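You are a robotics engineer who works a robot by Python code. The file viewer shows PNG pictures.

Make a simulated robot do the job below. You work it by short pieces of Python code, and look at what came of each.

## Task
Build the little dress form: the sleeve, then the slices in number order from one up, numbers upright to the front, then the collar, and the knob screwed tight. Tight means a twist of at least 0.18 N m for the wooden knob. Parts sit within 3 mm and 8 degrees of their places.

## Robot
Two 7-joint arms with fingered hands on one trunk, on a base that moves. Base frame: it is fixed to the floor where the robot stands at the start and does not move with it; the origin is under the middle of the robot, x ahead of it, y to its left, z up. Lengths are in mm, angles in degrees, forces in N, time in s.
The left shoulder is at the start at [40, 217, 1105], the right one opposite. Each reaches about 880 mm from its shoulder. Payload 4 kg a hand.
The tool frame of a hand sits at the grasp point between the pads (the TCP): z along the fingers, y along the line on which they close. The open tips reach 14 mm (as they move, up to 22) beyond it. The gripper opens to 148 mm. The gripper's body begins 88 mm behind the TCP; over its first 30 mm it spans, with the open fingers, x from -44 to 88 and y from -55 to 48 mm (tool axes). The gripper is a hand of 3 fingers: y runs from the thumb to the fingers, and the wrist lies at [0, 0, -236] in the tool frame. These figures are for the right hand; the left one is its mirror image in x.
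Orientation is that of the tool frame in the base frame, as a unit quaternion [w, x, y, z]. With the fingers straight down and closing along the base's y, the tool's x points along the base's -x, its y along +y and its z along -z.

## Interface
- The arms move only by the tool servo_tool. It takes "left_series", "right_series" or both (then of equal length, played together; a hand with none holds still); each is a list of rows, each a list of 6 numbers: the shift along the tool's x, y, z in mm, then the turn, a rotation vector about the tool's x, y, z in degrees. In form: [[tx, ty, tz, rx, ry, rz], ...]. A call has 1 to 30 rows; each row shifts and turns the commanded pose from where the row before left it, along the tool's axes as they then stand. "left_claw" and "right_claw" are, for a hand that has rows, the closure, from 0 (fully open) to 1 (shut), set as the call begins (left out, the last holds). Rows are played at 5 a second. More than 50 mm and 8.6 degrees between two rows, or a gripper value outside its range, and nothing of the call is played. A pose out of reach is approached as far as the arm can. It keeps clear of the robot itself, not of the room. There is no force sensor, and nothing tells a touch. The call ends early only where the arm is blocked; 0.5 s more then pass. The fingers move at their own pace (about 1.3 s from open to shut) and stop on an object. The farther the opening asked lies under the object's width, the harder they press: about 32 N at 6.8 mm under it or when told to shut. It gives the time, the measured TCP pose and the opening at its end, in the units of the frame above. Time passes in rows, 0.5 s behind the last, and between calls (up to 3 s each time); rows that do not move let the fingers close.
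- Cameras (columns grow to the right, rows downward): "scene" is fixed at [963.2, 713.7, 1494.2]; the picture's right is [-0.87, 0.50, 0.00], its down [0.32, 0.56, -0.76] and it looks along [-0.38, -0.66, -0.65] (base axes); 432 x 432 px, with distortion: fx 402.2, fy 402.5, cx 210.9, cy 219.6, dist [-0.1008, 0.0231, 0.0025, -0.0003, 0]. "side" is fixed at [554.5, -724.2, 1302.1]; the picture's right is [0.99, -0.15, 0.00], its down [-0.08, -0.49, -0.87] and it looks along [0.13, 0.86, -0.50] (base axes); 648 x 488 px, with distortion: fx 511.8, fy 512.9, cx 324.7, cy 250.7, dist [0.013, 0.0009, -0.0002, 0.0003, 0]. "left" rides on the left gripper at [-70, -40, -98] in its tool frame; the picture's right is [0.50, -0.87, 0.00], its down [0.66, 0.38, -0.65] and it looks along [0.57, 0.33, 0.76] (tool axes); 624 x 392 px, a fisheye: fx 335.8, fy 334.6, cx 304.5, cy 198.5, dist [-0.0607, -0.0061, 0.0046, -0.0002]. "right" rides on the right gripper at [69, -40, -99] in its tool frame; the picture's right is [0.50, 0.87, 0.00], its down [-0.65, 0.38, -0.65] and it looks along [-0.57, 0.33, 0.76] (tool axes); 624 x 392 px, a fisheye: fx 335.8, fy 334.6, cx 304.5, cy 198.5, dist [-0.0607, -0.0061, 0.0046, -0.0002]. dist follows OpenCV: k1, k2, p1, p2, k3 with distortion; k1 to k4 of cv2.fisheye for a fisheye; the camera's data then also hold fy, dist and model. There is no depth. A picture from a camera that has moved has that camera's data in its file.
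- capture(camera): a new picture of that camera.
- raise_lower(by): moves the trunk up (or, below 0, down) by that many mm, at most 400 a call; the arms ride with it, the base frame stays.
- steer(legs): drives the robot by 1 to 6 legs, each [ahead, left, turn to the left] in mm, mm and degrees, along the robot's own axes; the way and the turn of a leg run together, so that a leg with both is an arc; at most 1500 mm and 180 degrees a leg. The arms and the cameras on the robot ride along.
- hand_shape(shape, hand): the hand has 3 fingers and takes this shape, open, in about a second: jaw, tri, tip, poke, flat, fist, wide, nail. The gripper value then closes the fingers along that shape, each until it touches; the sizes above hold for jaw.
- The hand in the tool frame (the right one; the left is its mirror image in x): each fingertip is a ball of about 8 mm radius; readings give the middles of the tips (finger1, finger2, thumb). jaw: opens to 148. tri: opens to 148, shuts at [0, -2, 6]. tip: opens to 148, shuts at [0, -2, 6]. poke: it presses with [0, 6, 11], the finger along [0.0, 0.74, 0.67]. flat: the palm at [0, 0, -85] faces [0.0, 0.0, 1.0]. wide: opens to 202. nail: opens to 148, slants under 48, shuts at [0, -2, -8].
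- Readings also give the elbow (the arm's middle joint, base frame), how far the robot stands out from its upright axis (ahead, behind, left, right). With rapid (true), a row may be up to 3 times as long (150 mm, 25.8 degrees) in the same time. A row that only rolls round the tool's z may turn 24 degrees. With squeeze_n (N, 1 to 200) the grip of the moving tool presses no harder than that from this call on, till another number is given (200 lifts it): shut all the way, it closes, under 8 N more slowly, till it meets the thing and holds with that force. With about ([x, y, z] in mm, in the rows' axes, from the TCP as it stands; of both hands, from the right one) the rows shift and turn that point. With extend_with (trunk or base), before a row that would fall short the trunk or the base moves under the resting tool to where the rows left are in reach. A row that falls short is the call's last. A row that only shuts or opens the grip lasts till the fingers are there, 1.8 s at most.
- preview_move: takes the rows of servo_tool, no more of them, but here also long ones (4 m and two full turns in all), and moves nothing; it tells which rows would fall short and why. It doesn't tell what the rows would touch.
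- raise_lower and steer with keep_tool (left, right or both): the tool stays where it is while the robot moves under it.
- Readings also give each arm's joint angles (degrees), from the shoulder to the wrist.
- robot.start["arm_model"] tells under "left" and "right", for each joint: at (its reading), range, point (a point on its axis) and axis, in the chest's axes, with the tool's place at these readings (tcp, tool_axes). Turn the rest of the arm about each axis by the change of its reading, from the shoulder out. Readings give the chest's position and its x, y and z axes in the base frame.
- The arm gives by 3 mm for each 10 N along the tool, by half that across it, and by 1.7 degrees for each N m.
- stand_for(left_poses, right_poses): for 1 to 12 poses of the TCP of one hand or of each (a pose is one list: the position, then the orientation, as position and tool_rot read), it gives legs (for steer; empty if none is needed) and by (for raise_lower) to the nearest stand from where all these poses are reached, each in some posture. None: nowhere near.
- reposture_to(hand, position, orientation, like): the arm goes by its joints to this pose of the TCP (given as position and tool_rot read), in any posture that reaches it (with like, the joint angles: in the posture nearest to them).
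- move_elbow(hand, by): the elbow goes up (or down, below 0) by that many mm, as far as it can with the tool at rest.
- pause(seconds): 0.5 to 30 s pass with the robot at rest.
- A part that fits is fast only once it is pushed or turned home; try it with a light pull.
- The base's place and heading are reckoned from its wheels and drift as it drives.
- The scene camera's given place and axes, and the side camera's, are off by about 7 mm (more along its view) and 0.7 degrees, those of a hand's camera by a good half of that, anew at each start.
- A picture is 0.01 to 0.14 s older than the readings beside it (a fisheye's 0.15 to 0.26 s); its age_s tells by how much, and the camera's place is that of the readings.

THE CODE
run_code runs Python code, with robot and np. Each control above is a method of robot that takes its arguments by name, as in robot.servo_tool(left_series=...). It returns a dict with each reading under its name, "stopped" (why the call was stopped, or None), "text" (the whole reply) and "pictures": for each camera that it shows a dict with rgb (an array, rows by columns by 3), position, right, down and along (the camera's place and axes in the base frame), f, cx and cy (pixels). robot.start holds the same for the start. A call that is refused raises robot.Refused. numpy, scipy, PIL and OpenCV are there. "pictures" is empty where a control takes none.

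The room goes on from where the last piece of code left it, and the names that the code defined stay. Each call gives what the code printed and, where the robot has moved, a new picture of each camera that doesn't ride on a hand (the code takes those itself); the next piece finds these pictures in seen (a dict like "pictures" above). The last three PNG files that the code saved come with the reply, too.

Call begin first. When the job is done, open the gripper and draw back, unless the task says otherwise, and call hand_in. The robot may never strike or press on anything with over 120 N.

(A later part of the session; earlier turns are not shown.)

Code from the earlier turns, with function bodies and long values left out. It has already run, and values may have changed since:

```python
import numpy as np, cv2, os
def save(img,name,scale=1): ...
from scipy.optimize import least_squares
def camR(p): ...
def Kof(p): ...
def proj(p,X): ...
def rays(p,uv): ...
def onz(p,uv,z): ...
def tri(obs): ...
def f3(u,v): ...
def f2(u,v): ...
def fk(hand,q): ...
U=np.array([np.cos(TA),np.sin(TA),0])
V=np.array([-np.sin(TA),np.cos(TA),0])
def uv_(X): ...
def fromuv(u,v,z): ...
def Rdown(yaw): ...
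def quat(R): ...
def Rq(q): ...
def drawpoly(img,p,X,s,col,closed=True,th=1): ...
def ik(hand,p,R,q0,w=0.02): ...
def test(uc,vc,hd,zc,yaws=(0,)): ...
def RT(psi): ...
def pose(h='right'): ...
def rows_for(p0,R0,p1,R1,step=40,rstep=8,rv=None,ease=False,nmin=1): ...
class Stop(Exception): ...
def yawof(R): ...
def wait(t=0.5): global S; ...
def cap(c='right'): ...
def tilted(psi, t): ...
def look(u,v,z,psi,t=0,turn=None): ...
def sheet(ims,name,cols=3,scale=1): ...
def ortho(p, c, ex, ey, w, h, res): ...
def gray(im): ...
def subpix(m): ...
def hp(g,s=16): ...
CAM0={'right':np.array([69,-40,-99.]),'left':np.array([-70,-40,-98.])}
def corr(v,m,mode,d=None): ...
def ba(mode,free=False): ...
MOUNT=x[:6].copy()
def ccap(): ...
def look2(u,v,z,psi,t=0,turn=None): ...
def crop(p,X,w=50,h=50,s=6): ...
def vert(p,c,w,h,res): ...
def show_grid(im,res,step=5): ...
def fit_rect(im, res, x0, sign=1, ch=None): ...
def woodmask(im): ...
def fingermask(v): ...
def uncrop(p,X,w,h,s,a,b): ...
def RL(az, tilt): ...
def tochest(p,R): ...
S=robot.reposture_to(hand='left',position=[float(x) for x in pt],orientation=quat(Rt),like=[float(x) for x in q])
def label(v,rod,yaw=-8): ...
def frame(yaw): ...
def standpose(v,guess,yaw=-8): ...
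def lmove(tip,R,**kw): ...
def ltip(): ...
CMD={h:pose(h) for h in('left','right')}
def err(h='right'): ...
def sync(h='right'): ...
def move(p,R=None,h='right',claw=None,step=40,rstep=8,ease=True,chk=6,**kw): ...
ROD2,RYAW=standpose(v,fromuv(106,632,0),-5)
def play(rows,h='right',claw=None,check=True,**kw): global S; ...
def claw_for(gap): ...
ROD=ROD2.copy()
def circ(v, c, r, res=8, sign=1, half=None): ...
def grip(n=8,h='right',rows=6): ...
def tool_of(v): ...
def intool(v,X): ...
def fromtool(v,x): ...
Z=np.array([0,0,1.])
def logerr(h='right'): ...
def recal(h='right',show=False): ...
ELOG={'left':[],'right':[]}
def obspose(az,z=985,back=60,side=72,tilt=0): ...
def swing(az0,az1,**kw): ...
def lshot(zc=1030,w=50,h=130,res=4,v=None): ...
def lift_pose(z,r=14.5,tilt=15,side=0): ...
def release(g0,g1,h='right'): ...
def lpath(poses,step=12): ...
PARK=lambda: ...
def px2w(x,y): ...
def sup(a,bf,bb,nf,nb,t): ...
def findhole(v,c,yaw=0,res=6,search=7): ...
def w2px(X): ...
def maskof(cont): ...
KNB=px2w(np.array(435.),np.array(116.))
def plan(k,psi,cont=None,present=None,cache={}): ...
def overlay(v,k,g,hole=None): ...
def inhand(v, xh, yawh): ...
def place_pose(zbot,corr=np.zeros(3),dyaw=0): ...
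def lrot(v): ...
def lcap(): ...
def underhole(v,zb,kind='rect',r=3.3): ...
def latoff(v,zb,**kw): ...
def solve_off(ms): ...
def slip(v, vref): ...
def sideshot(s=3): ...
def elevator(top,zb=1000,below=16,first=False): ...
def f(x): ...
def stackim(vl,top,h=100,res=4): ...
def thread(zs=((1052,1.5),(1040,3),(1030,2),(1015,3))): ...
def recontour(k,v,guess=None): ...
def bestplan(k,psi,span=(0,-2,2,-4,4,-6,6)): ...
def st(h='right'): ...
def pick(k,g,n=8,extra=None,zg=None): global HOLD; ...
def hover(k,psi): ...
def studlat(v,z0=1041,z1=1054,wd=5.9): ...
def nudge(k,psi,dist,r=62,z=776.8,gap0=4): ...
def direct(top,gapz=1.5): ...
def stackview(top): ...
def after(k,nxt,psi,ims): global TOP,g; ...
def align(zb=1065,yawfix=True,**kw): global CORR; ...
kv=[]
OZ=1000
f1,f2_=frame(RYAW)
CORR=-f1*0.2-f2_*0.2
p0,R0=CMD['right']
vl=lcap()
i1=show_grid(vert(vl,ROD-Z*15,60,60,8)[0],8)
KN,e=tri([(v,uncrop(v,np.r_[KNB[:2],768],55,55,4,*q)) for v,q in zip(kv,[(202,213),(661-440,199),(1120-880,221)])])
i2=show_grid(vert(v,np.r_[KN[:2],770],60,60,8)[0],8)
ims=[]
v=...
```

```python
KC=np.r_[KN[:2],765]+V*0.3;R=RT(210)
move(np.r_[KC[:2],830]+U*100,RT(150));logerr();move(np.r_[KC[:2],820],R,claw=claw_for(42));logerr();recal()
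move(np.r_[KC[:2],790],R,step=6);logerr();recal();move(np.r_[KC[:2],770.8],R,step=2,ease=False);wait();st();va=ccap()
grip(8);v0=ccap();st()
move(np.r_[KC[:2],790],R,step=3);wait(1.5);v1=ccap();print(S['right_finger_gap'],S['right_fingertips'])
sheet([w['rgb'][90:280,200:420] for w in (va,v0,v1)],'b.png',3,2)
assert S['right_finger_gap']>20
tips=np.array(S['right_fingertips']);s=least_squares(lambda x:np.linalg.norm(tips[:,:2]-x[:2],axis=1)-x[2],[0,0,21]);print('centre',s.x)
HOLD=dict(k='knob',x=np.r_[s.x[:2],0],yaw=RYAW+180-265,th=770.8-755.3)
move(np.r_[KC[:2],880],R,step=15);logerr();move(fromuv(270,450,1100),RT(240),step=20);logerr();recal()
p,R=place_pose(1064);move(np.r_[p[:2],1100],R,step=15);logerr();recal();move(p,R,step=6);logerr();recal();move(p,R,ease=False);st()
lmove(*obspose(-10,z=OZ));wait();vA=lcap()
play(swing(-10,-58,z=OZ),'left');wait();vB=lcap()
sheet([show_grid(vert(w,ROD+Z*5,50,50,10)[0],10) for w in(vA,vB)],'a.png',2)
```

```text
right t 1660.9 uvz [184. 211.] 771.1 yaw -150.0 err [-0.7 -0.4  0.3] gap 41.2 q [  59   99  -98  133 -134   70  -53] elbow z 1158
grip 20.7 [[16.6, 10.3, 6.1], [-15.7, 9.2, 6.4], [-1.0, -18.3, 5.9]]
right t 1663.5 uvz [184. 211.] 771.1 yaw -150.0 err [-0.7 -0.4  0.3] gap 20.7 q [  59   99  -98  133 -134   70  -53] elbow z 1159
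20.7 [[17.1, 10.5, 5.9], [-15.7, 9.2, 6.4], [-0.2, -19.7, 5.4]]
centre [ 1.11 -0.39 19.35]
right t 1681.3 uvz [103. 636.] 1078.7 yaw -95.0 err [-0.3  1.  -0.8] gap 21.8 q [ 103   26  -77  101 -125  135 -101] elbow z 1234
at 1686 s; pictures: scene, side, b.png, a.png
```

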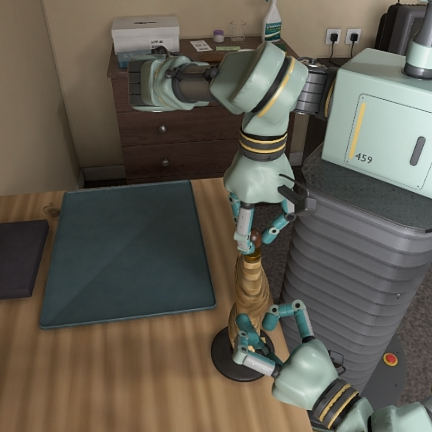

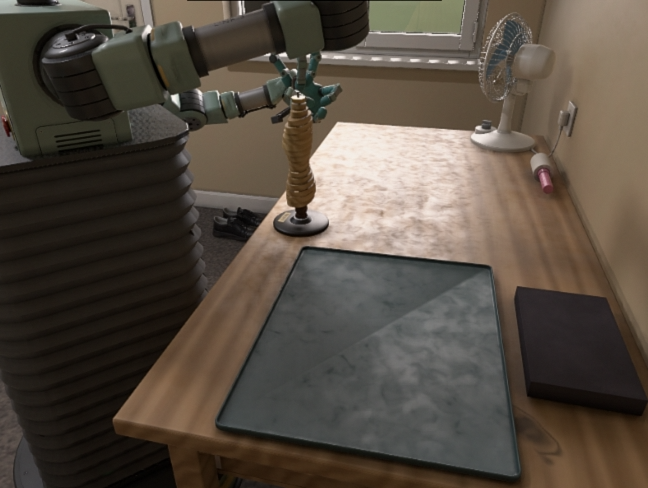

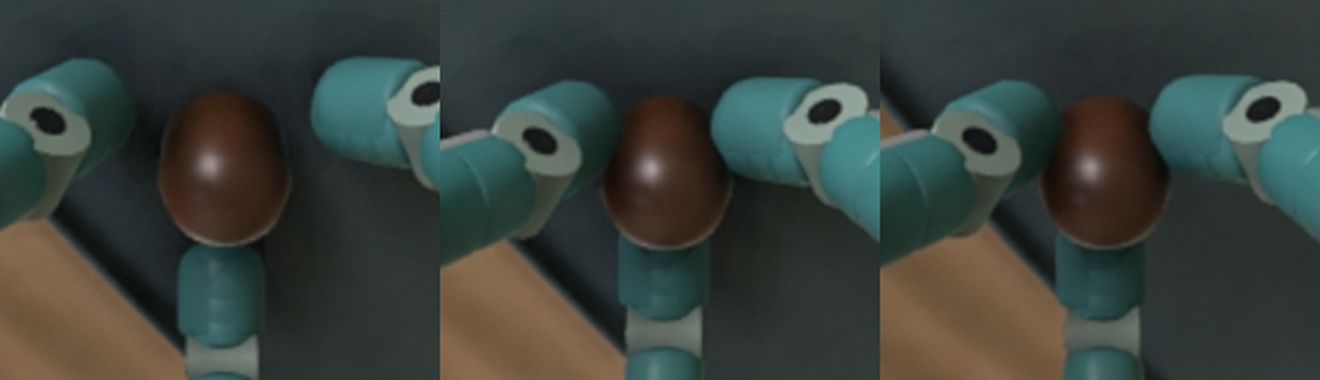

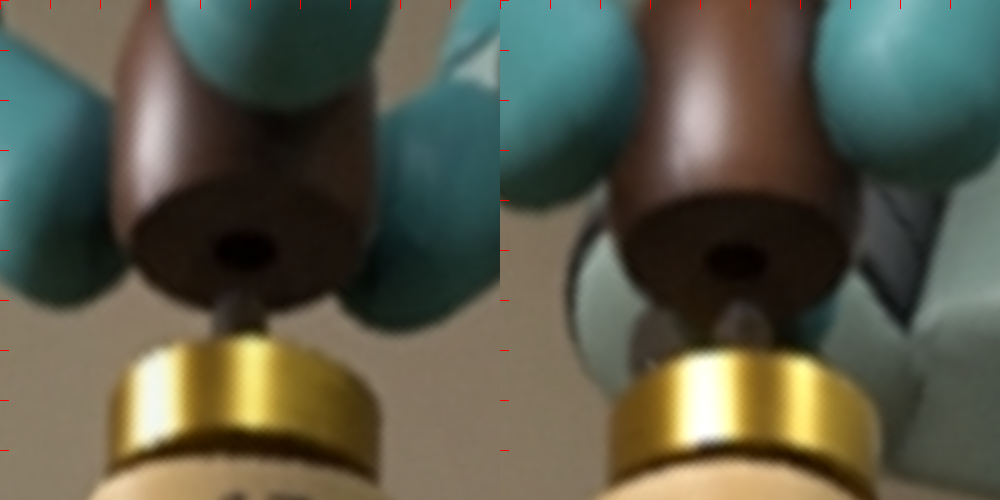

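```python
def khole(v,zb=1064):
    c=np.r_[ROD[:2],zb];im,ex=vert(v,c,24,24,10);g=np.log(gray(im)+8)
    T=np.ones((64,96),np.float32);cv2.ellipse(T,(48,32),(31,20),0,0,360,0,-1)
    x,y,s=subpix(cv2.matchTemplate(g,T,cv2.TM_CCOEFF_NORMED));im=cv2.convertScaleAbs(im,alpha=2.2);cv2.drawMarker(im,(int(x+48),int(y+32)),(255,0,0),0,10)
    return (x+48-119.5)/10,(y+32-119.5)/10,s,ex,im
def kpose(psi,zb,corr=None):
    R=RT(psi);return np.r_[ROD[:2],zb]+(KCORR if corr is None else corr)-R@(HOLD['x']+[0,0,HOLD['th']]),R
def kturn(psi0,psi1,z0,z1,dps=8,**kw):
    n=int(np.ceil(abs(psi1-psi0)/dps));rows=[];pp,Rp=CMD['right']
    w=np.r_[.3,.65,np.ones(max(n-1,0)),.65,.3];ts=np.cumsum(w)/w.sum()
    for t in ts:
        p,R=kpose(psi0+(psi1-psi0)*t,z0+(z1-z0)*t);rows+=rows_for(pp,Rp,p,R,rstep=8.5);pp,Rp=p,R
    play(rows,**kw)
KCORR=np.zeros(3);vfix=lcap();res_=[];ims=[];ps=265
for psi in (265,175,85,15,105,195,285,315):
    kturn(ps,psi,1064,1064);ps=psi;wait();w=dict(vfix);w['rgb']=cap('left')['rgb'];m=khole(w);res_.append((psi,)+m[:3]);ims.append(m[4]);print(psi,np.round(m[:3],2),np.round(err()[0],1),S['right_joint angles'][6])
exB=m[3]
sheet(ims,'a.png',8,0.8)
```

```text
265 [-0.71  2.72  0.9 ] [-0.1 -0.8  1.9] -101.1
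175 [0.17 2.48 0.91] [-0.7 -0.9 -0.3] -14.2
85 [-0.08  1.86  0.92] [ 0.3 -1.5  1.2] 74.8
15 [-0.84  2.38  0.91] [-0.7 -1.1  0.1] 144.2
105 [0.86 2.37 0.91] [ 0.3 -1.9  1.1] 63.2
195 [-0.11  3.37  0.89] [ 1.2 -2.3  1.3] -23.8
285 [-1.41  3.21  0.9 ] [ 0.7 -0.5  0.8] -112.5
315 [-1.36  3.44  0.88] [ 0.7 -2.   1.1] -142.4
at 1712 s; pictures: scene, side, a.png
```

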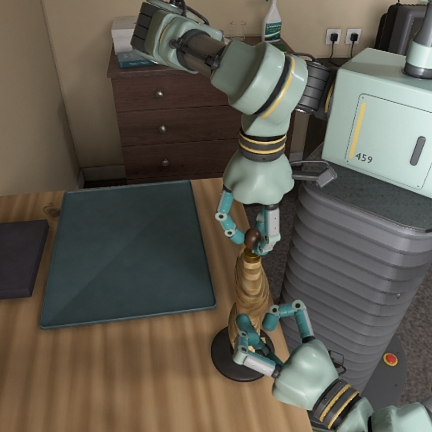

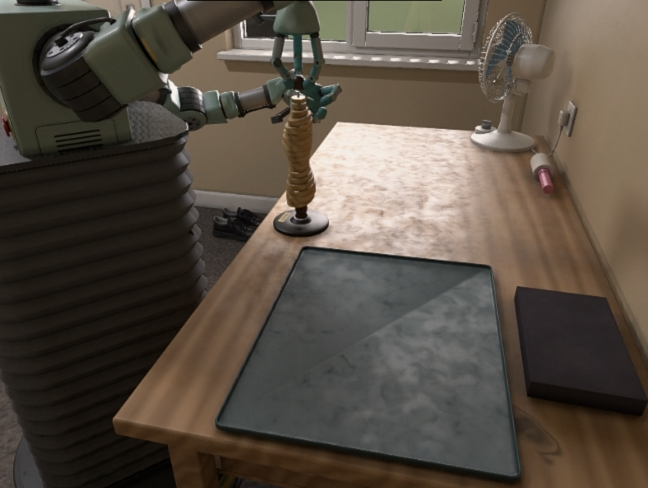

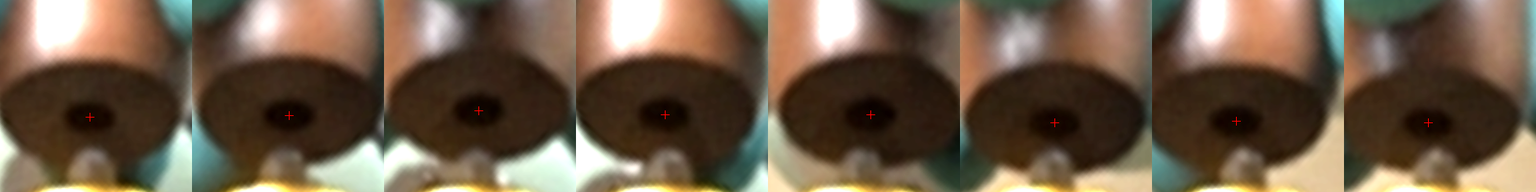

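```python
A=np.array([[1,exB@RT(r_[0])[:,0],exB@RT(r_[0])[:,1]] for r_ in res_]);b=np.array([r_[1] for r_ in res_]);x=np.linalg.lstsq(A,b,rcond=None)[0];print(x,b-A@x)
HOLD['x']=HOLD['x']+[x[1],x[2],0];print(HOLD['x'])
move(*kpose(315,1064),ease=False)
def collarlat(v):
    im,ex=vert(v,np.r_[ROD[:2],1042],40,3,10);f=im.astype(float).mean(0);y=cv2.GaussianBlur(((f[:,0]+f[:,1])/2/(f[:,2]+12))[None],(0,0),2)[0];d=np.gradient(np.log(y))
    a=40+np.argmax(d[40:85]);b=315+np.argmin(d[315:360]);return ((a+b)/2-199.5)/10,(b-a)/10
def kmeas():
    wait();v=lcap();m=khole(v);c=collarlat(v);print('  hole %.2f (dz %.1f) collar %.2f w %.1f'%(m[0],m[1],*c));return dict(off=m[0]-c[0],ex=m[3],im=show_grid(vert(v,ROD,40,40,8)[0],8))
mB=kmeas();play(swing(-58,-10,z=OZ),'left');mA=kmeas();d=solve_off([mA,mB])
KCORR=KCORR-d*.9;move(*kpose(315,1064),ease=False);mA2=kmeas();play(swing(-10,-58,z=OZ),'left');mB2=kmeas();d=solve_off([mA2,mB2])
sheet([m['im'] for m in(mA,mB,mA2,mB2)],'a.png',4)
```

```text
[-0.4  -0.22  0.91] [ 0.32 -0.11 -0.31 -0.01  0.44 -0.13 -0.18 -0.02]
[0.89 0.51 0.  ]
  hole -1.31 (dz 3.5) collar -0.40 w 25.9
  hole 0.75 (dz 2.9) collar -0.25 w 26.6
  hole minus stud: across 1.96 along -1.26
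  hole -0.01 (dz 0.5) collar -0.10 w 26.7
  hole -0.25 (dz 1.8) collar -0.60 w 26.1
  hole minus stud: across -0.40 along -0.04
at 1720 s; pictures: scene, side, a.png
```

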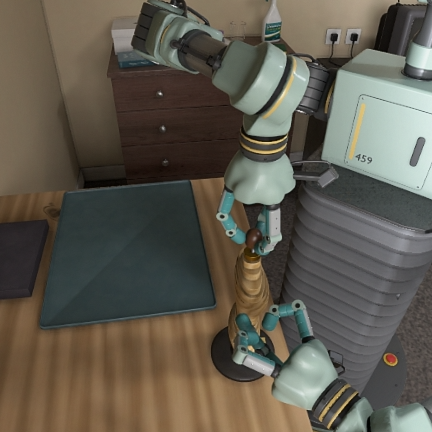

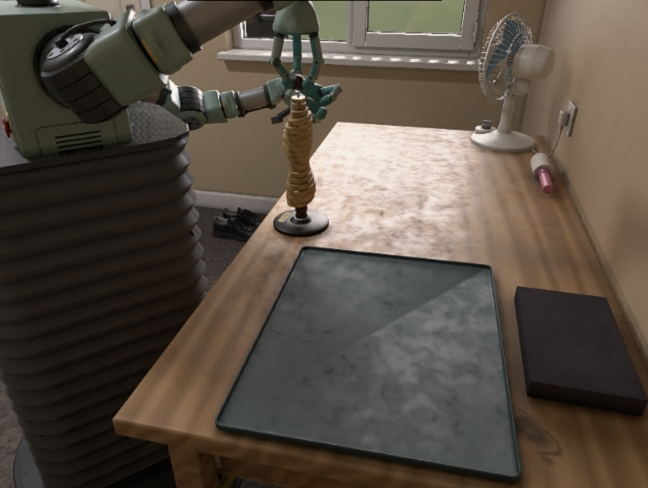

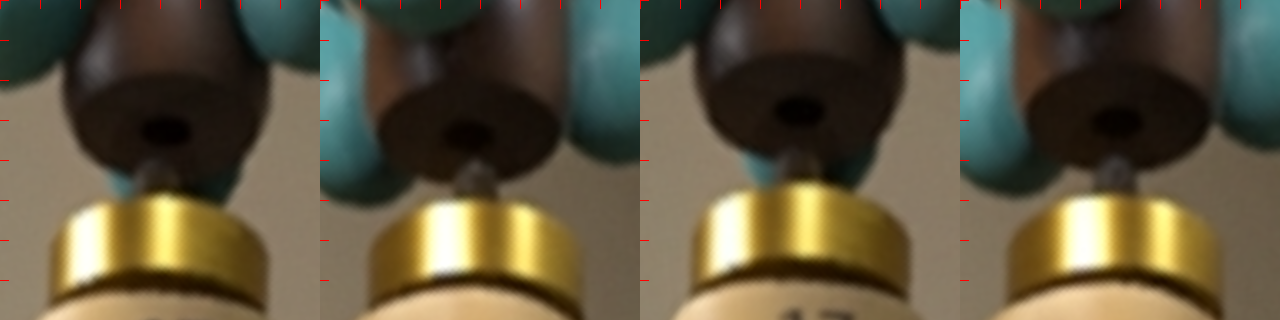

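```python
KCORR=KCORR-d*.6
lmove(*obspose(-45,z=1040,back=100,side=55,tilt=22));wait();st('left');vfix=lcap();print(vfix['position'],proj(vfix,ROD))
def kshot(res=9):
    w=dict(vfix);w['rgb']=cap('left')['rgb'];im=vert(w,ROD,36,50,res)[0];return show_grid(cv2.convertScaleAbs(im,alpha=1.4),res)
ims=[]
for zb in (1062,1058,1055,1052):
    move(*kpose(315,zb),step=1,ease=False);wait();print(zb,np.round(err()[0],1),S['right_finger_gap'],S['right_fingertips']);ims.append(kshot())
sheet(ims,'a.png',4)
```

```text
left t 1722.7 uvz [ 69. 751.] 1039.1  err [ 2.2  0.1 -0.6] gap 0.2 q [ 59  32 -44  98 130 -77 -18] elbow z 1003
[ 588.13  553.83 1042.8 ] [[178.69  61.5 ]]
1062 [ 1.  -1.5  1.9] 21.5 [[17.6, 10.2, 5.4], [-16.4, 9.1, 4.9], [0.2, -17.5, 6.3]]
1058 [-0.9 -0.3  0.4] 21.5 [[17.6, 10.2, 5.4], [-16.4, 9.1, 4.9], [0.2, -17.5, 6.3]]
1055 [ 2.1 -0.9  1.8] 21.5 [[17.6, 10.2, 5.4], [-15.9, 8.8, 5.4], [0.2, -17.5, 6.3]]
1052 [ 1.9 -2.2  1.4] 21.5 [[17.6, 10.2, 5.4], [-15.9, 8.8, 5.4], [0.2, -17.5, 6.3]]
at 1728 s; pictures: scene, side, a.png
```

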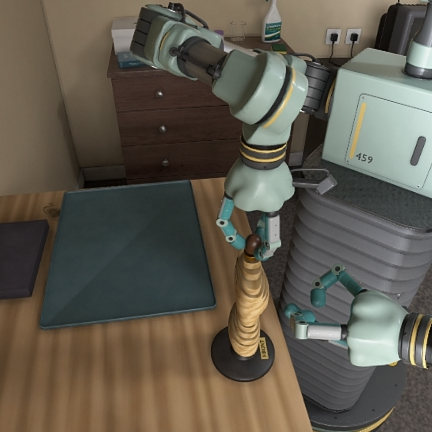

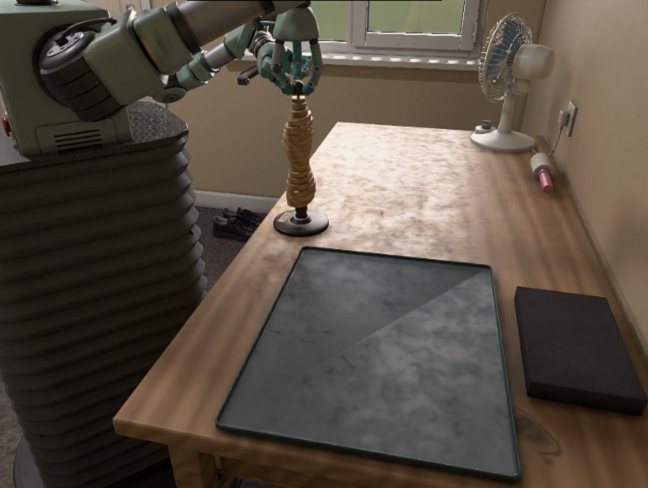

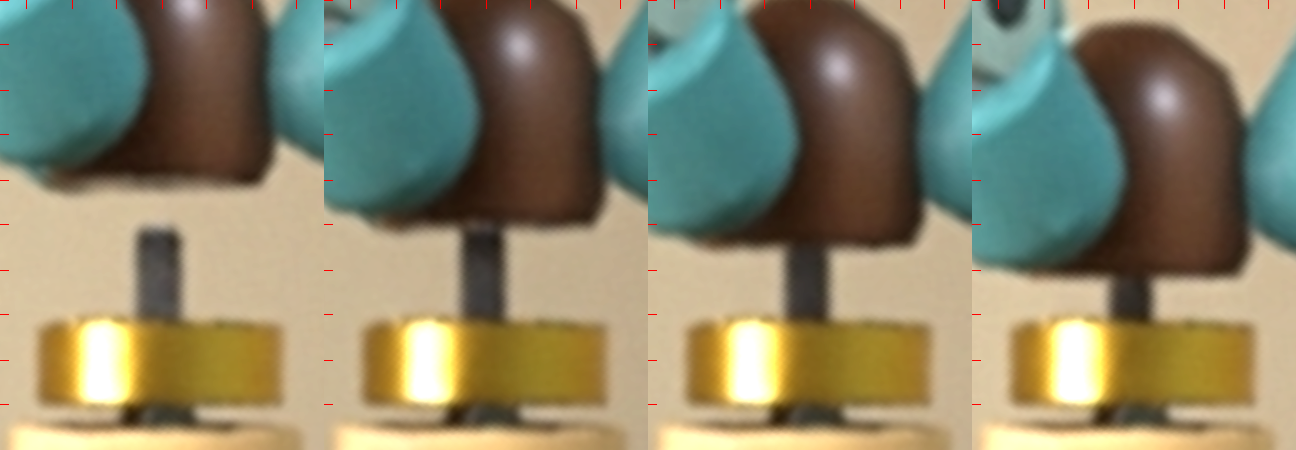

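```python
def kgap(im=None):
    w=dict(vfix);w['rgb']=cap('left')['rgb'];im=vert(w,ROD,36,50,9)[0].astype(np.float32)
    # knob's top edge and collar's top edge, in mm below the stud tip
    f=cv2.GaussianBlur(im,(0,0),1.5);col=f[:,150:175].mean(1);d=np.gradient(col[:,0]);ktop=np.argmin(d[5:130])+5
    c2=f[:,200:250].mean(1);ctop=np.argmin(np.gradient(c2[:,2])[305:345])+305
    return (ktop-224.5)/9,(ctop-224.5)/9
ims=[]
for zb in (1051,1050,1049,1048):
    move(*kpose(315,zb),step=0.5,ease=False);wait();print(zb,np.round(err()[0],1),S['right_fingertips'],kgap());ims.append(kshot())
sheet(ims,'a.png',4)
```

```text
1051 [ 1.  -2.1  1. ] [[17.6, 10.2, 5.4], [-16.0, 10.5, 6.5], [0.2, -17.5, 6.3]] (np.float64(-21.055555555555557), np.float64(10.61111111111111))
1050 [ 1.  -2.1  1.8] [[17.3, 8.8, 5.9], [-16.1, 8.9, 6.0], [0.2, -17.5, 6.3]] (np.float64(-21.055555555555557), np.float64(10.61111111111111))
1049 [ 0.3 -0.7  1.6] [[15.7, 9.4, 6.2], [-16.1, 8.9, 6.0], [0.1, -18.9, 5.2]] (np.float64(-20.944444444444443), np.float64(10.722222222222221))
1048 [ 0.6 -0.5  2.4] [[15.7, 9.4, 6.2], [-16.3, 8.1, 4.9], [-0.4, -17.8, 5.7]] (np.float64(-20.833333333333332), np.float64(10.722222222222221))
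at 1733 s; pictures: scene, side, a.png
```

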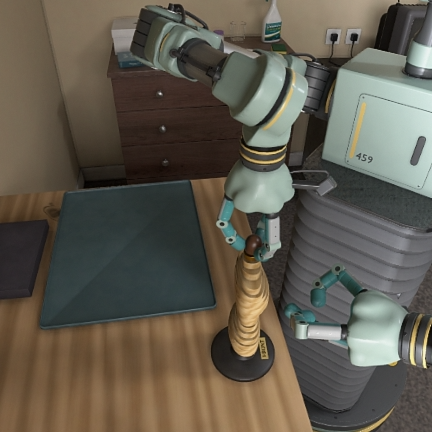

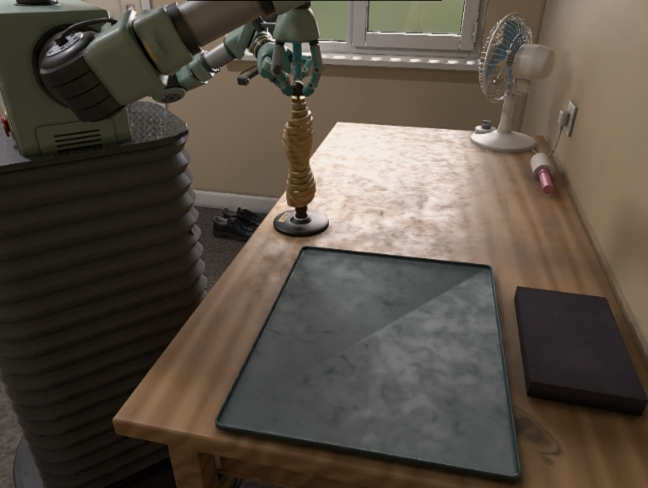

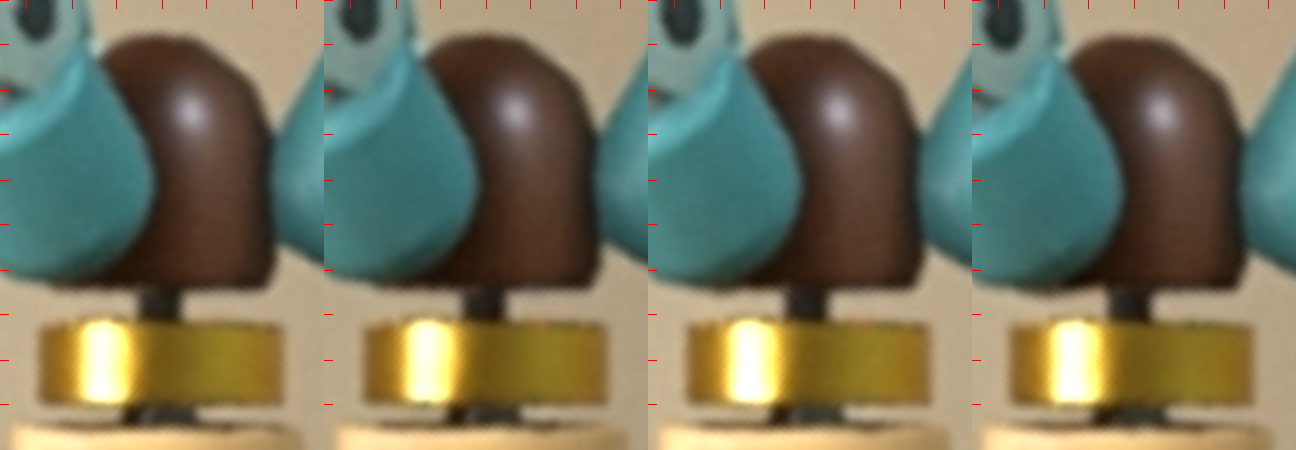

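```python
def basepatch(): return cap('scene')['rgb'][325:385,205:280]
B0=basepatch();ims=[];ps=315
for psi,z0,z1 in ((225,1048.5,1048.5),(135,1048.5,1048.3),(15,1048.3,1048)):
    kturn(ps,psi,z0,z1);ps=psi;wait();print(psi,np.round(err()[0],1),np.round(err()[1],1),S['right_finger_gap'],S['right_fingertips'],np.round(kgap(),2));ims.append(kshot())
sheet(ims,'a.png',3)
sheet([cv2.resize(b,None,fx=5,fy=5,interpolation=cv2.INTER_CUBIC) for b in(B0,basepatch())],'b.png',2)
```

```text
225 [1.5 0.7 1.8] [ 0.  -0.1  0. ] 21.8 [[17.0, 9.9, 5.9], [-15.4, 10.2, 5.0], [-0.4, -17.8, 5.7]] [-18.28  10.72]
135 [ 0.8 -1.6  1.6] [-0.1 -0.4  0.4] 21.3 [[17.0, 9.9, 5.9], [-16.2, 8.7, 5.1], [-0.4, -17.8, 5.7]] [-20.5   10.83]
15 [ 0.1 -1.6  2.1] [0.  0.2 0.2] 22.1 [[17.6, 8.8, 5.8], [-16.2, 8.7, 5.1], [-0.4, -17.8, 5.7]] [-20.06  10.94]
at 1746 s; pictures: scene, side, a.png, b.png
```

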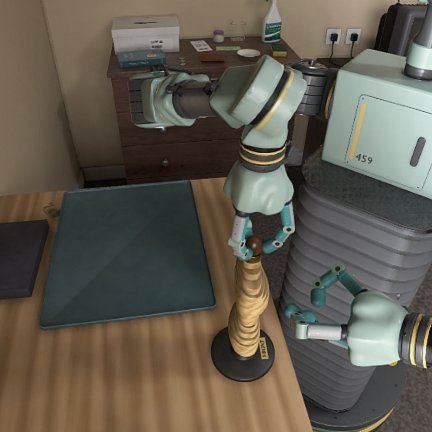

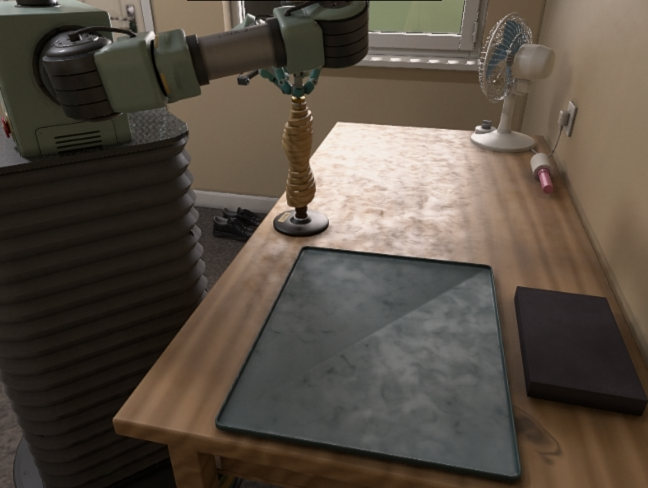

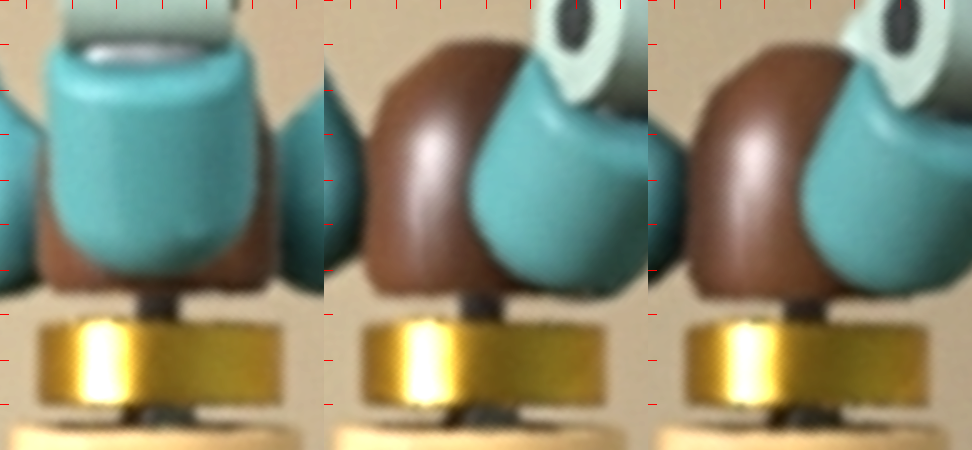

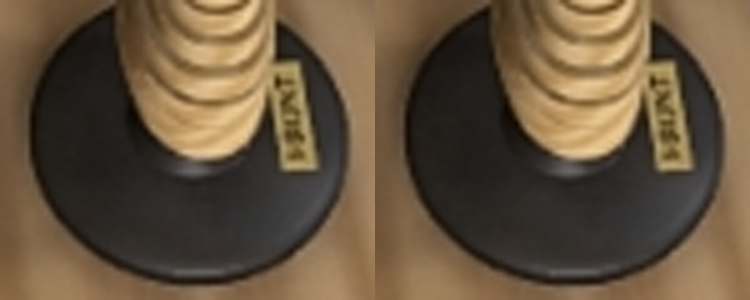

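```python
def base_rot(B1):
    # turn of the stand from the label's shift in the scene picture (deg, + = anticlockwise)
    up=lambda b:cv2.resize(gray(b),None,fx=6,fy=6,interpolation=cv2.INTER_CUBIC)
    a,b=up(B0),up(B1);T=a[75:215,328:388];x,y,s=subpix(cv2.matchTemplate(b[15:275,298:420],T,cv2.TM_CCOEFF_NORMED))
    return np.round([(x-30)/6,(y-60)/6,s],2)
def stroke(zb,n=8,segs=(315,15),press=2.0,drop=0.85):
    global ps
    move(*kpose(ps,zb+0.3),step=1,ease=False);release(22,42);play([[0]*6]*2)
    kturn(ps,segs[0],zb+0.3,zb+0.3);ps=segs[0];wait();g0=kgap();im0=kshot(6)
    grip(n);move(*kpose(ps,zb-press),step=1,ease=False);out=[im0]
    for psi in segs[1:]:
        fr_=lambda a:(segs[0]-a)/300*drop
        kturn(ps,psi,zb-press-fr_(ps),zb-press-fr_(psi));ps=psi;wait()
        print(' psi',psi,'err',np.round(err()[0],1),np.round(err()[1],1),'gap',S['right_finger_gap'],S['right_fingertips'],'top',np.round(g0,2),'->',np.round(kgap(),2),'base',base_rot(basepatch()));out.append(kshot(6))
    return out
ims=stroke(1050.2,press=1.5)+stroke(1049.4,press=1.5)
sheet(ims,'a.png',4,1.3)
```

```text
grip 20.4 [[16.2, 9.3, 6.0], [-17.3, 10.3, 6.3], [0.7, -17.9, 5.5]]
 psi 15 err [ 0.5 -2.9  2.4] [-0.3  0.1  0.3] gap 21.2 [[16.2, 9.1, 6.2], [-16.9, 9.6, 4.3], [-0.6, -16.9, 6.9]] top [-20.17  10.61] -> [-19.17  10.83] base [0.03 0.   1.  ]
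grip 23.2 [[15.5, 8.3, 4.9], [-16.5, 9.8, 6.3], [0.2, -18.8, 5.2]]
 psi 15 err [-0.2 -1.2  3.1] [-0.2  0.   0.4] gap 23.0 [[15.8, 8.9, 6.0], [-16.3, 8.5, 6.0], [0.2, -18.9, 5.6]] top [-19.39  10.72] -> [-18.39  11.17] base [ 0.04 -0.    1.  ]
at 1801 s; pictures: scene, side, a.png
```

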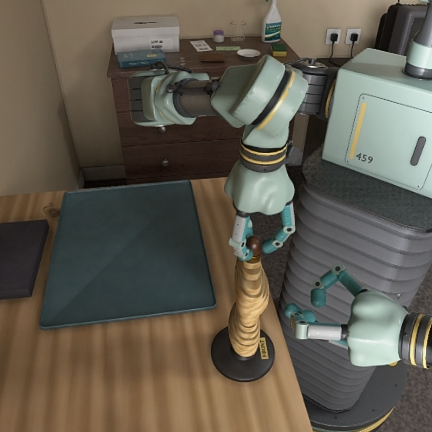

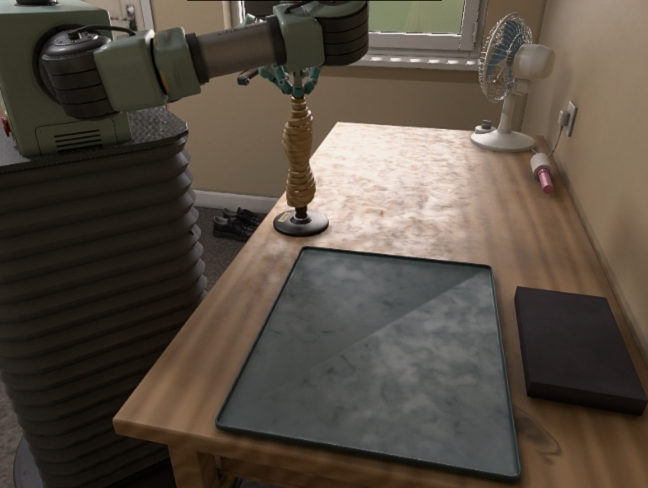

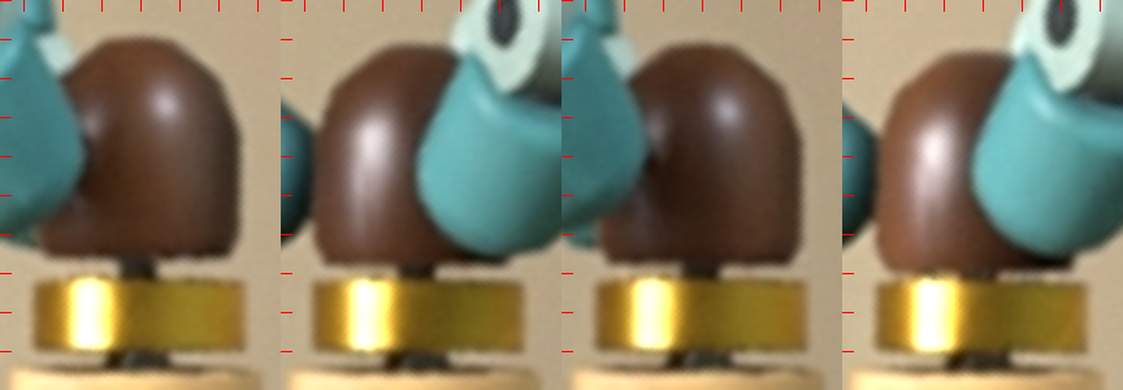

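```python
def regrip(zb,start=315,n=8):
    global ps
    move(*kpose(ps,zb+0.3),step=1,ease=False);release(22,42);play([[0]*6]*2)
    kturn(ps,start,zb+0.3,zb+0.3);ps=start;wait();print('free: top',np.round(kgap(),2),'base',base_rot(basepatch()));im0=kshot(6)
    grip(n);return im0
def turnto(psi,zb0,zb1,dps=8):
    global ps
    kturn(ps,psi,zb0,zb1,dps=dps);ps=psi;wait();b=base_rot(basepatch())
    print(' psi',psi,'err',np.round(err()[0],1),np.round(err()[1],1),'gap',S['right_finger_gap'],S['right_fingertips'],'top',np.round(kgap(),2),'base',b);return np.hypot(*b[:2])
ims=[regrip(1048.8)];z=1048
for psi in (255,195,135,75,15):
    r_=turnto(psi,z,z-.17);z-=.17
    if r_>0.5:break
ims.append(kshot(6));sheet(ims,'a.png',2,1.3)
```

```text
free: top [-18.5   11.06] base [0.04 0.   1.  ]
grip 23.1 [[15.9, 10.5, 6.1], [-16.6, 9.9, 4.6], [-0.4, -19.2, 6.4]]
 psi 255 err [1.3 1.1 2.6] [ 0.1 -0.1 -0.3] gap 23.6 [[15.1, 10.9, 5.6], [-16.6, 9.9, 4.6], [0.0, -18.3, 5.6]] top [-18.39  11.17] base [ 0.04 -0.    1.  ]
 psi 195 err [ 2.  -0.1  2.7] [-0.1 -0.1  0. ] gap 23.6 [[16.2, 8.7, 5.9], [-16.6, 9.9, 4.6], [0.0, -18.3, 5.6]] top [-18.61  11.06] base [ 0.06 -0.04  0.99]
 psi 135 err [ 0.8 -1.1  2.9] [-0.3  0.2 -0.2] gap 23.4 [[16.2, 8.7, 5.9], [-16.7, 8.9, 4.7], [0.1, -19.0, 6.4]] top [-18.5   11.06] base [ 0.15 -0.05  0.98]
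 psi 75 err [-0.3 -1.7  4.5] [-0.   0.3  0. ] gap 23.3 [[16.2, 8.7, 5.9], [-16.7, 8.9, 4.7], [0.1, -19.0, 6.4]] top [-18.17  11.39] base [ 0.22 -0.06  0.96]
 psi 15 err [-0.9 -1.5  3. ] [0.  0.2 0.4] gap 23.3 [[16.2, 8.7, 5.9], [-16.7, 8.9, 4.7], [0.1, -19.0, 6.4]] top [-17.72  11.72] base [ 0.24 -0.02  0.96]
at 1833 s; pictures: scene, side, a.png
```

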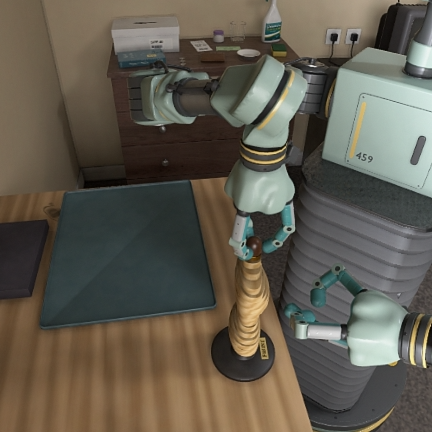

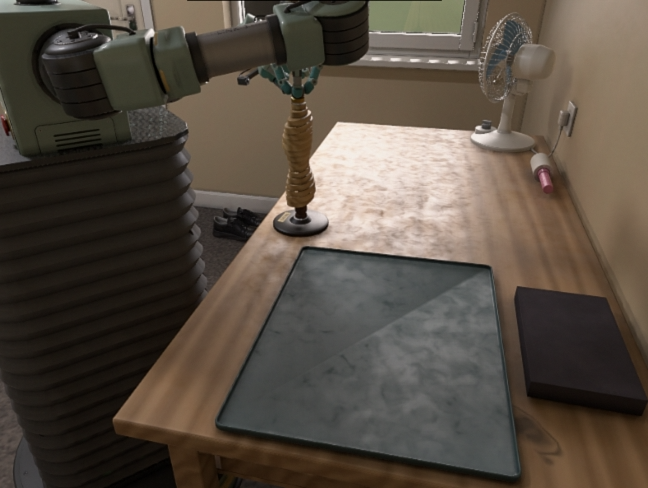

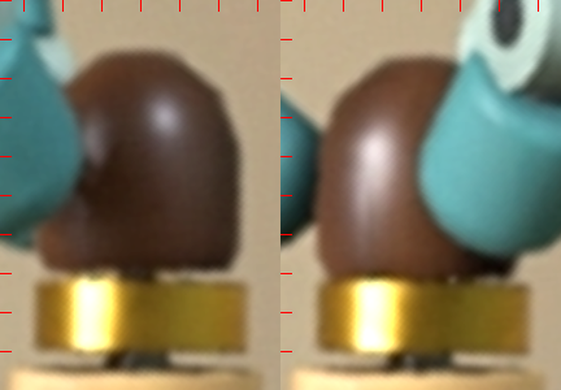

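```python
def camyaw():
    v=ccap();return yawof(tool_of(v)[1]),v
def dyaw():
    y,v=camyaw();return (y-yawof(CMD['right'][1])+180)%360-180,v
move(*kpose(ps,1049.3),step=1,ease=False);release(22,42);play([[0]*6]*2)
kturn(ps,320,1049.3,1049.3);ps=320;wait()
# free run, same direction, as the no-load reference
FREE={}
for psi in range(300,100,-20):
    kturn(ps,psi,1049.3,1049.3);ps=psi;FREE[psi]=dyaw()[0]
print({k:round(v,2) for k,v in FREE.items()})
kturn(ps,320,1049.3,1049.3);ps=320;wait();print('free top',np.round(kgap(),2),base_rot(basepatch()));ims=[kshot(6)]
grip(8);cr=[]
for psi in range(300,100,-20):
    kturn(ps,psi,1049,1049,dps=5);ps=psi;d_,v=dyaw();b=base_rot(basepatch());cr.append(cv2.resize(v['rgb'][110:240,245:375],None,fx=2,fy=2,interpolation=cv2.INTER_CUBIC))
    print(psi,'twist %.2f'%(d_-FREE[psi]),S['right_finger_gap'],S['right_fingertips'],'err',np.round(err()[0],1),'base',b)
    if np.hypot(b[0]-.2,b[1])>0.6:break
sheet([cv2.convertScaleAbs(c,alpha=1.5) for c in cr],'a.png',5)
```

```text
{300: np.float64(0.03), 280: np.float64(-0.09), 260: np.float64(0.05), 240: np.float64(-0.02), 220: np.float64(0.14), 200: np.float64(0.14), 180: np.float64(0.12), 160: np.float64(0.12), 140: np.float64(0.08), 120: np.float64(0.01)}
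free top [-17.72   9.06] [ 0.24 -0.    0.96]
grip 22.3 [[16.2, 9.0, 5.1], [-18.6, 10.2, 6.0], [0.5, -16.8, 6.4]]
300 twist 0.13 22.3 [[16.2, 9.0, 5.1], [-18.4, 11.2, 6.5], [0.5, -16.8, 6.4]] err [-2.5 -0.7  3. ] base [0.24 0.   0.95]
280 twist -0.10 22.3 [[16.5, 9.5, 5.1], [-18.4, 11.2, 6.5], [0.3, -16.1, 5.7]] err [-1.2 -0.1  3.5] base [ 0.25 -0.01  0.95]
260 twist -0.03 22.7 [[17.0, 10.7, 5.2], [-17.0, 11.4, 4.7], [-0.1, -15.5, 4.8]] err [-0.8  0.1  3.4] base [0.25 0.04 0.95]
240 twist 0.10 22.3 [[17.0, 10.7, 5.2], [-17.0, 11.4, 4.7], [0.5, -16.2, 5.2]] err [-0.7 -0.7  3.8] base [ 0.25 -0.07  0.96]
220 twist 0.10 21.6 [[17.0, 10.7, 5.2], [-17.2, 11.3, 5.3], [0.5, -16.2, 5.2]] err [-0.3 -0.9  4.5] base [ 0.24 -0.07  0.96]
200 twist -0.13 21.4 [[17.0, 10.7, 5.2], [-17.9, 9.9, 5.8], [0.3, -16.7, 5.8]] err [-0.4 -1.7  4.5] base [ 0.2  -0.11  0.96]
180 twist -0.05 21.4 [[17.0, 10.7, 5.2], [-17.9, 9.9, 5.8], [0.3, -16.7, 5.8]] err [-0.5 -1.6  4.4] base [ 0.59 -0.15  0.93]
160 twist -0.19 21.5 [[17.0, 10.7, 5.2], [-17.9, 9.9, 5.8], [0.3, -16.7, 5.8]] err [-1.  -2.3  4.6] base [ 0.87 -0.28  0.93]
at 1889 s; pictures: scene, side, a.png
```

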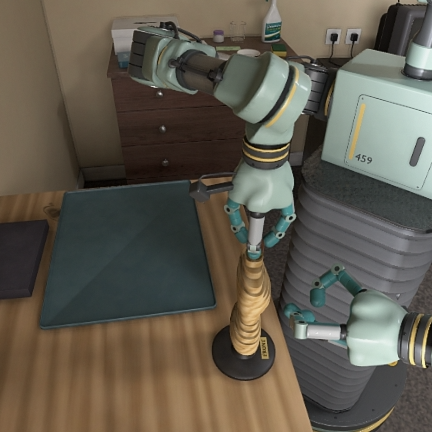

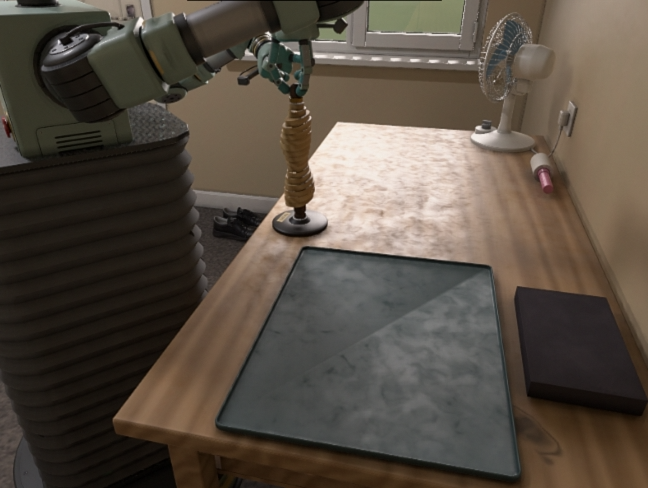

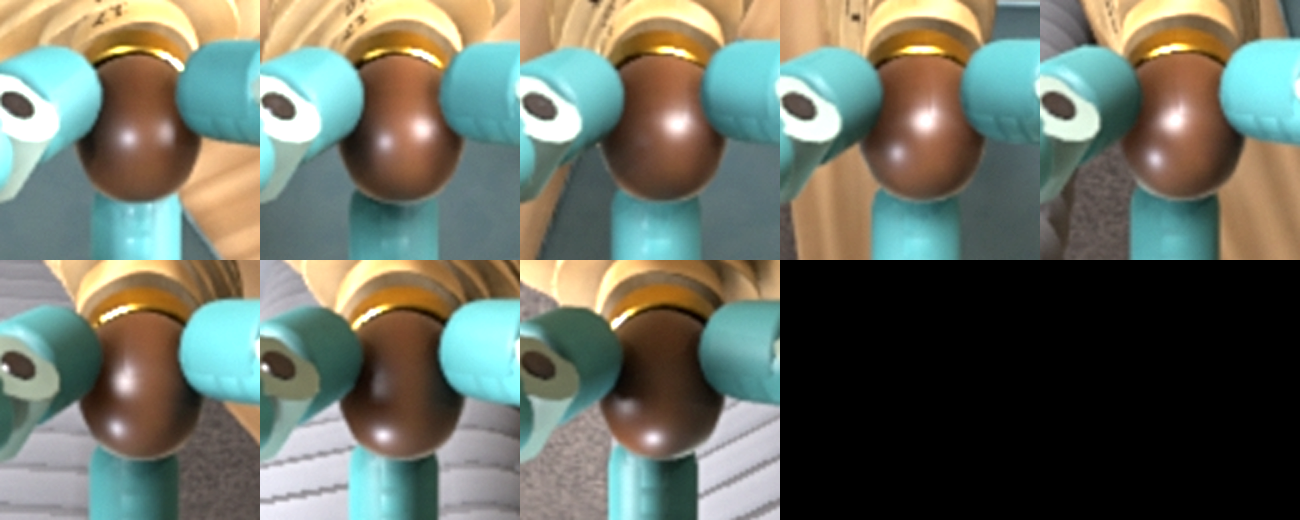

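```python
i0=kshot(6);s0=sideshot(2)
release(22,44);wait(1.5);i1=kshot(6);s1=sideshot(2);print(base_rot(basepatch()));st()
ELOG['right']=[];logerr()
for psi in (240,320,240,160):
    kturn(ps,psi,1049,1049);ps=psi;logerr();v=ccap();p_,R_=tool_of(v);d_=p_-CMD['right'][0];print(psi,np.round(err()[0],1),np.round(err()[1],1),'cam',np.round([d_@U,d_@V,d_[2]],1))
save(np.hstack([cv2.copyMakeBorder(m,0,360-m.shape[0],0,0,cv2.BORDER_CONSTANT) for m in(i0,i1,s0,s1)]),'a.png',1.3)
```

```text
[ 0.84 -0.27  0.92]
right t 1894.1 uvz [ 99. 637.] 1068.3 yaw 160.1 err [-2.1 -2.1  3.8] gap 44.0 q [ 112   27  -91  102 -108  116   13] elbow z 1274
240 [-1.7 -1.4  3.9] [-0.2 -0.1 -0.1] cam [-2.1 -2.4  4.1]
320 [-1.7 -1.9  3.3] [-0.4 -0.2  0.1] cam [-1.4 -2.2  3.7]
240 [-3.  -2.1  3.2] [ 0.  0. -0.] cam [-2.4 -2.4  4.4]
160 [-3.3 -1.8  4.6] [-0.2  0.2  0.2] cam [-2.9 -1.9  4.8]
at 1906 s; pictures: scene, side, a.png
```

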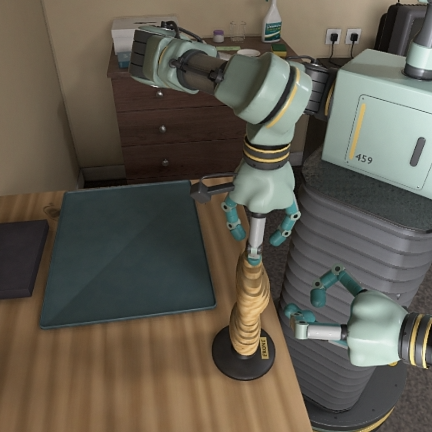

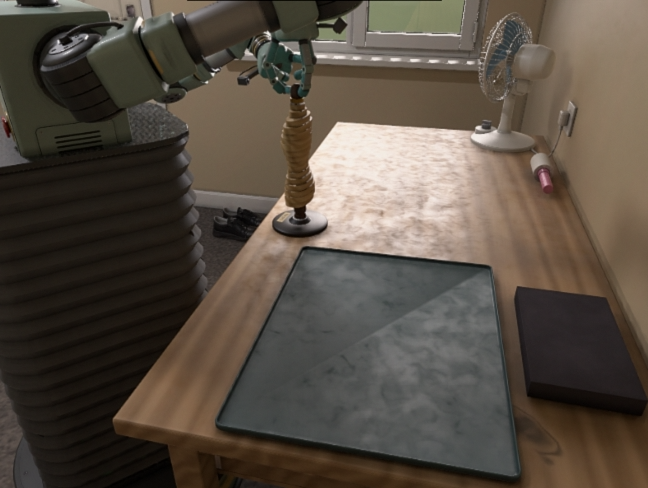

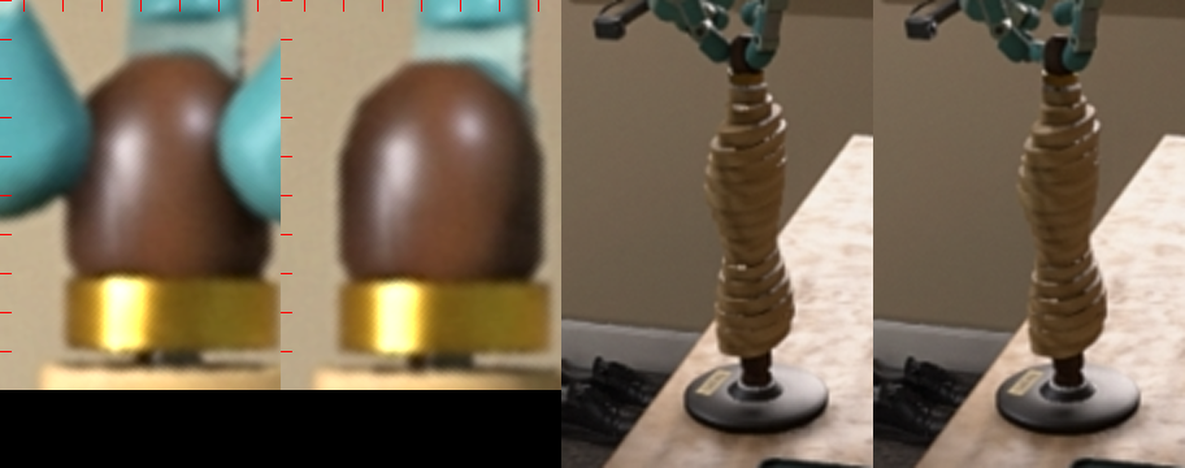

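```python
recal(show=True);HOLD['x']=np.array([0.3,0.2,0.]);KCORR=np.zeros(3)
ROD_OLD=ROD.copy()
move(*kpose(ps,1048),claw=claw_for(70),step=2,ease=False);kvs=[]
def kside(v):
    # lateral centre of the knob's silhouette, seen by the right camera
    c=np.r_[ROD[:2],1057];im,ex=vert(v,c,44,12,10);g=cv2.GaussianBlur(np.log(im.astype(np.float32)+10),(0,0),1.5)
    mag=np.linalg.norm(np.gradient(g,axis=1),axis=2);d=np.percentile(mag,50,axis=0)
    best=max((d[i]*d[i+w],i,w) for w in range(255,280) for i in range(30,440-w-30))
    return (best[1]+best[2]/2-219.5)/10,best[2]/10,ex
def kcentre(psis,zb=1048):
    global ps
    A=[];b=[];ims=[]
    for psi in psis:
        kturn(ps,psi,zb,zb);ps=psi;wait();logerr();v=cap('right');w=corr(v,MOUNT,'mean')
        # put the camera where the commanded pose says, so the result is in commanded coordinates
        w['position']=CMD['right'][0]+tool_of(w)[1]@(CAM0['right']+MOUNT[:3])
        l,wd,ex=kside(w);A.append(ex[:2]);b.append(l);im=show_grid(vert(w,np.r_[ROD[:2],1057],44,60,6)[0],6);cv2.line(im,(int(131.5+l*6),0),(int(131.5+l*6),360),(0,255,0),1);ims.append(im);print(psi,round(l,2),wd)
    x=np.linalg.lstsq(np.array(A),np.array(b),rcond=None)[0];print('offset',np.round([np.r_[x,0]@U,np.r_[x,0]@V],2),'res',np.array(b)-np.array(A)@x);return np.r_[x,0],ims
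dK,ims=kcentre((50,140,230,320));sheet(ims,'a.png',4)
```

```text
recal right 5 [-2.88 -0.84  3.76 -0.16 -0.03  0.06] rms 0.5366517131485758
50 -1.4 27.7
140 -2.8 26.3
230 1.85 26.0
320 3.75 27.4
offset [-2.06 -3.02] res [0.23 0.48 0.23 0.48]
at 1924 s; pictures: scene, side, a.png
```

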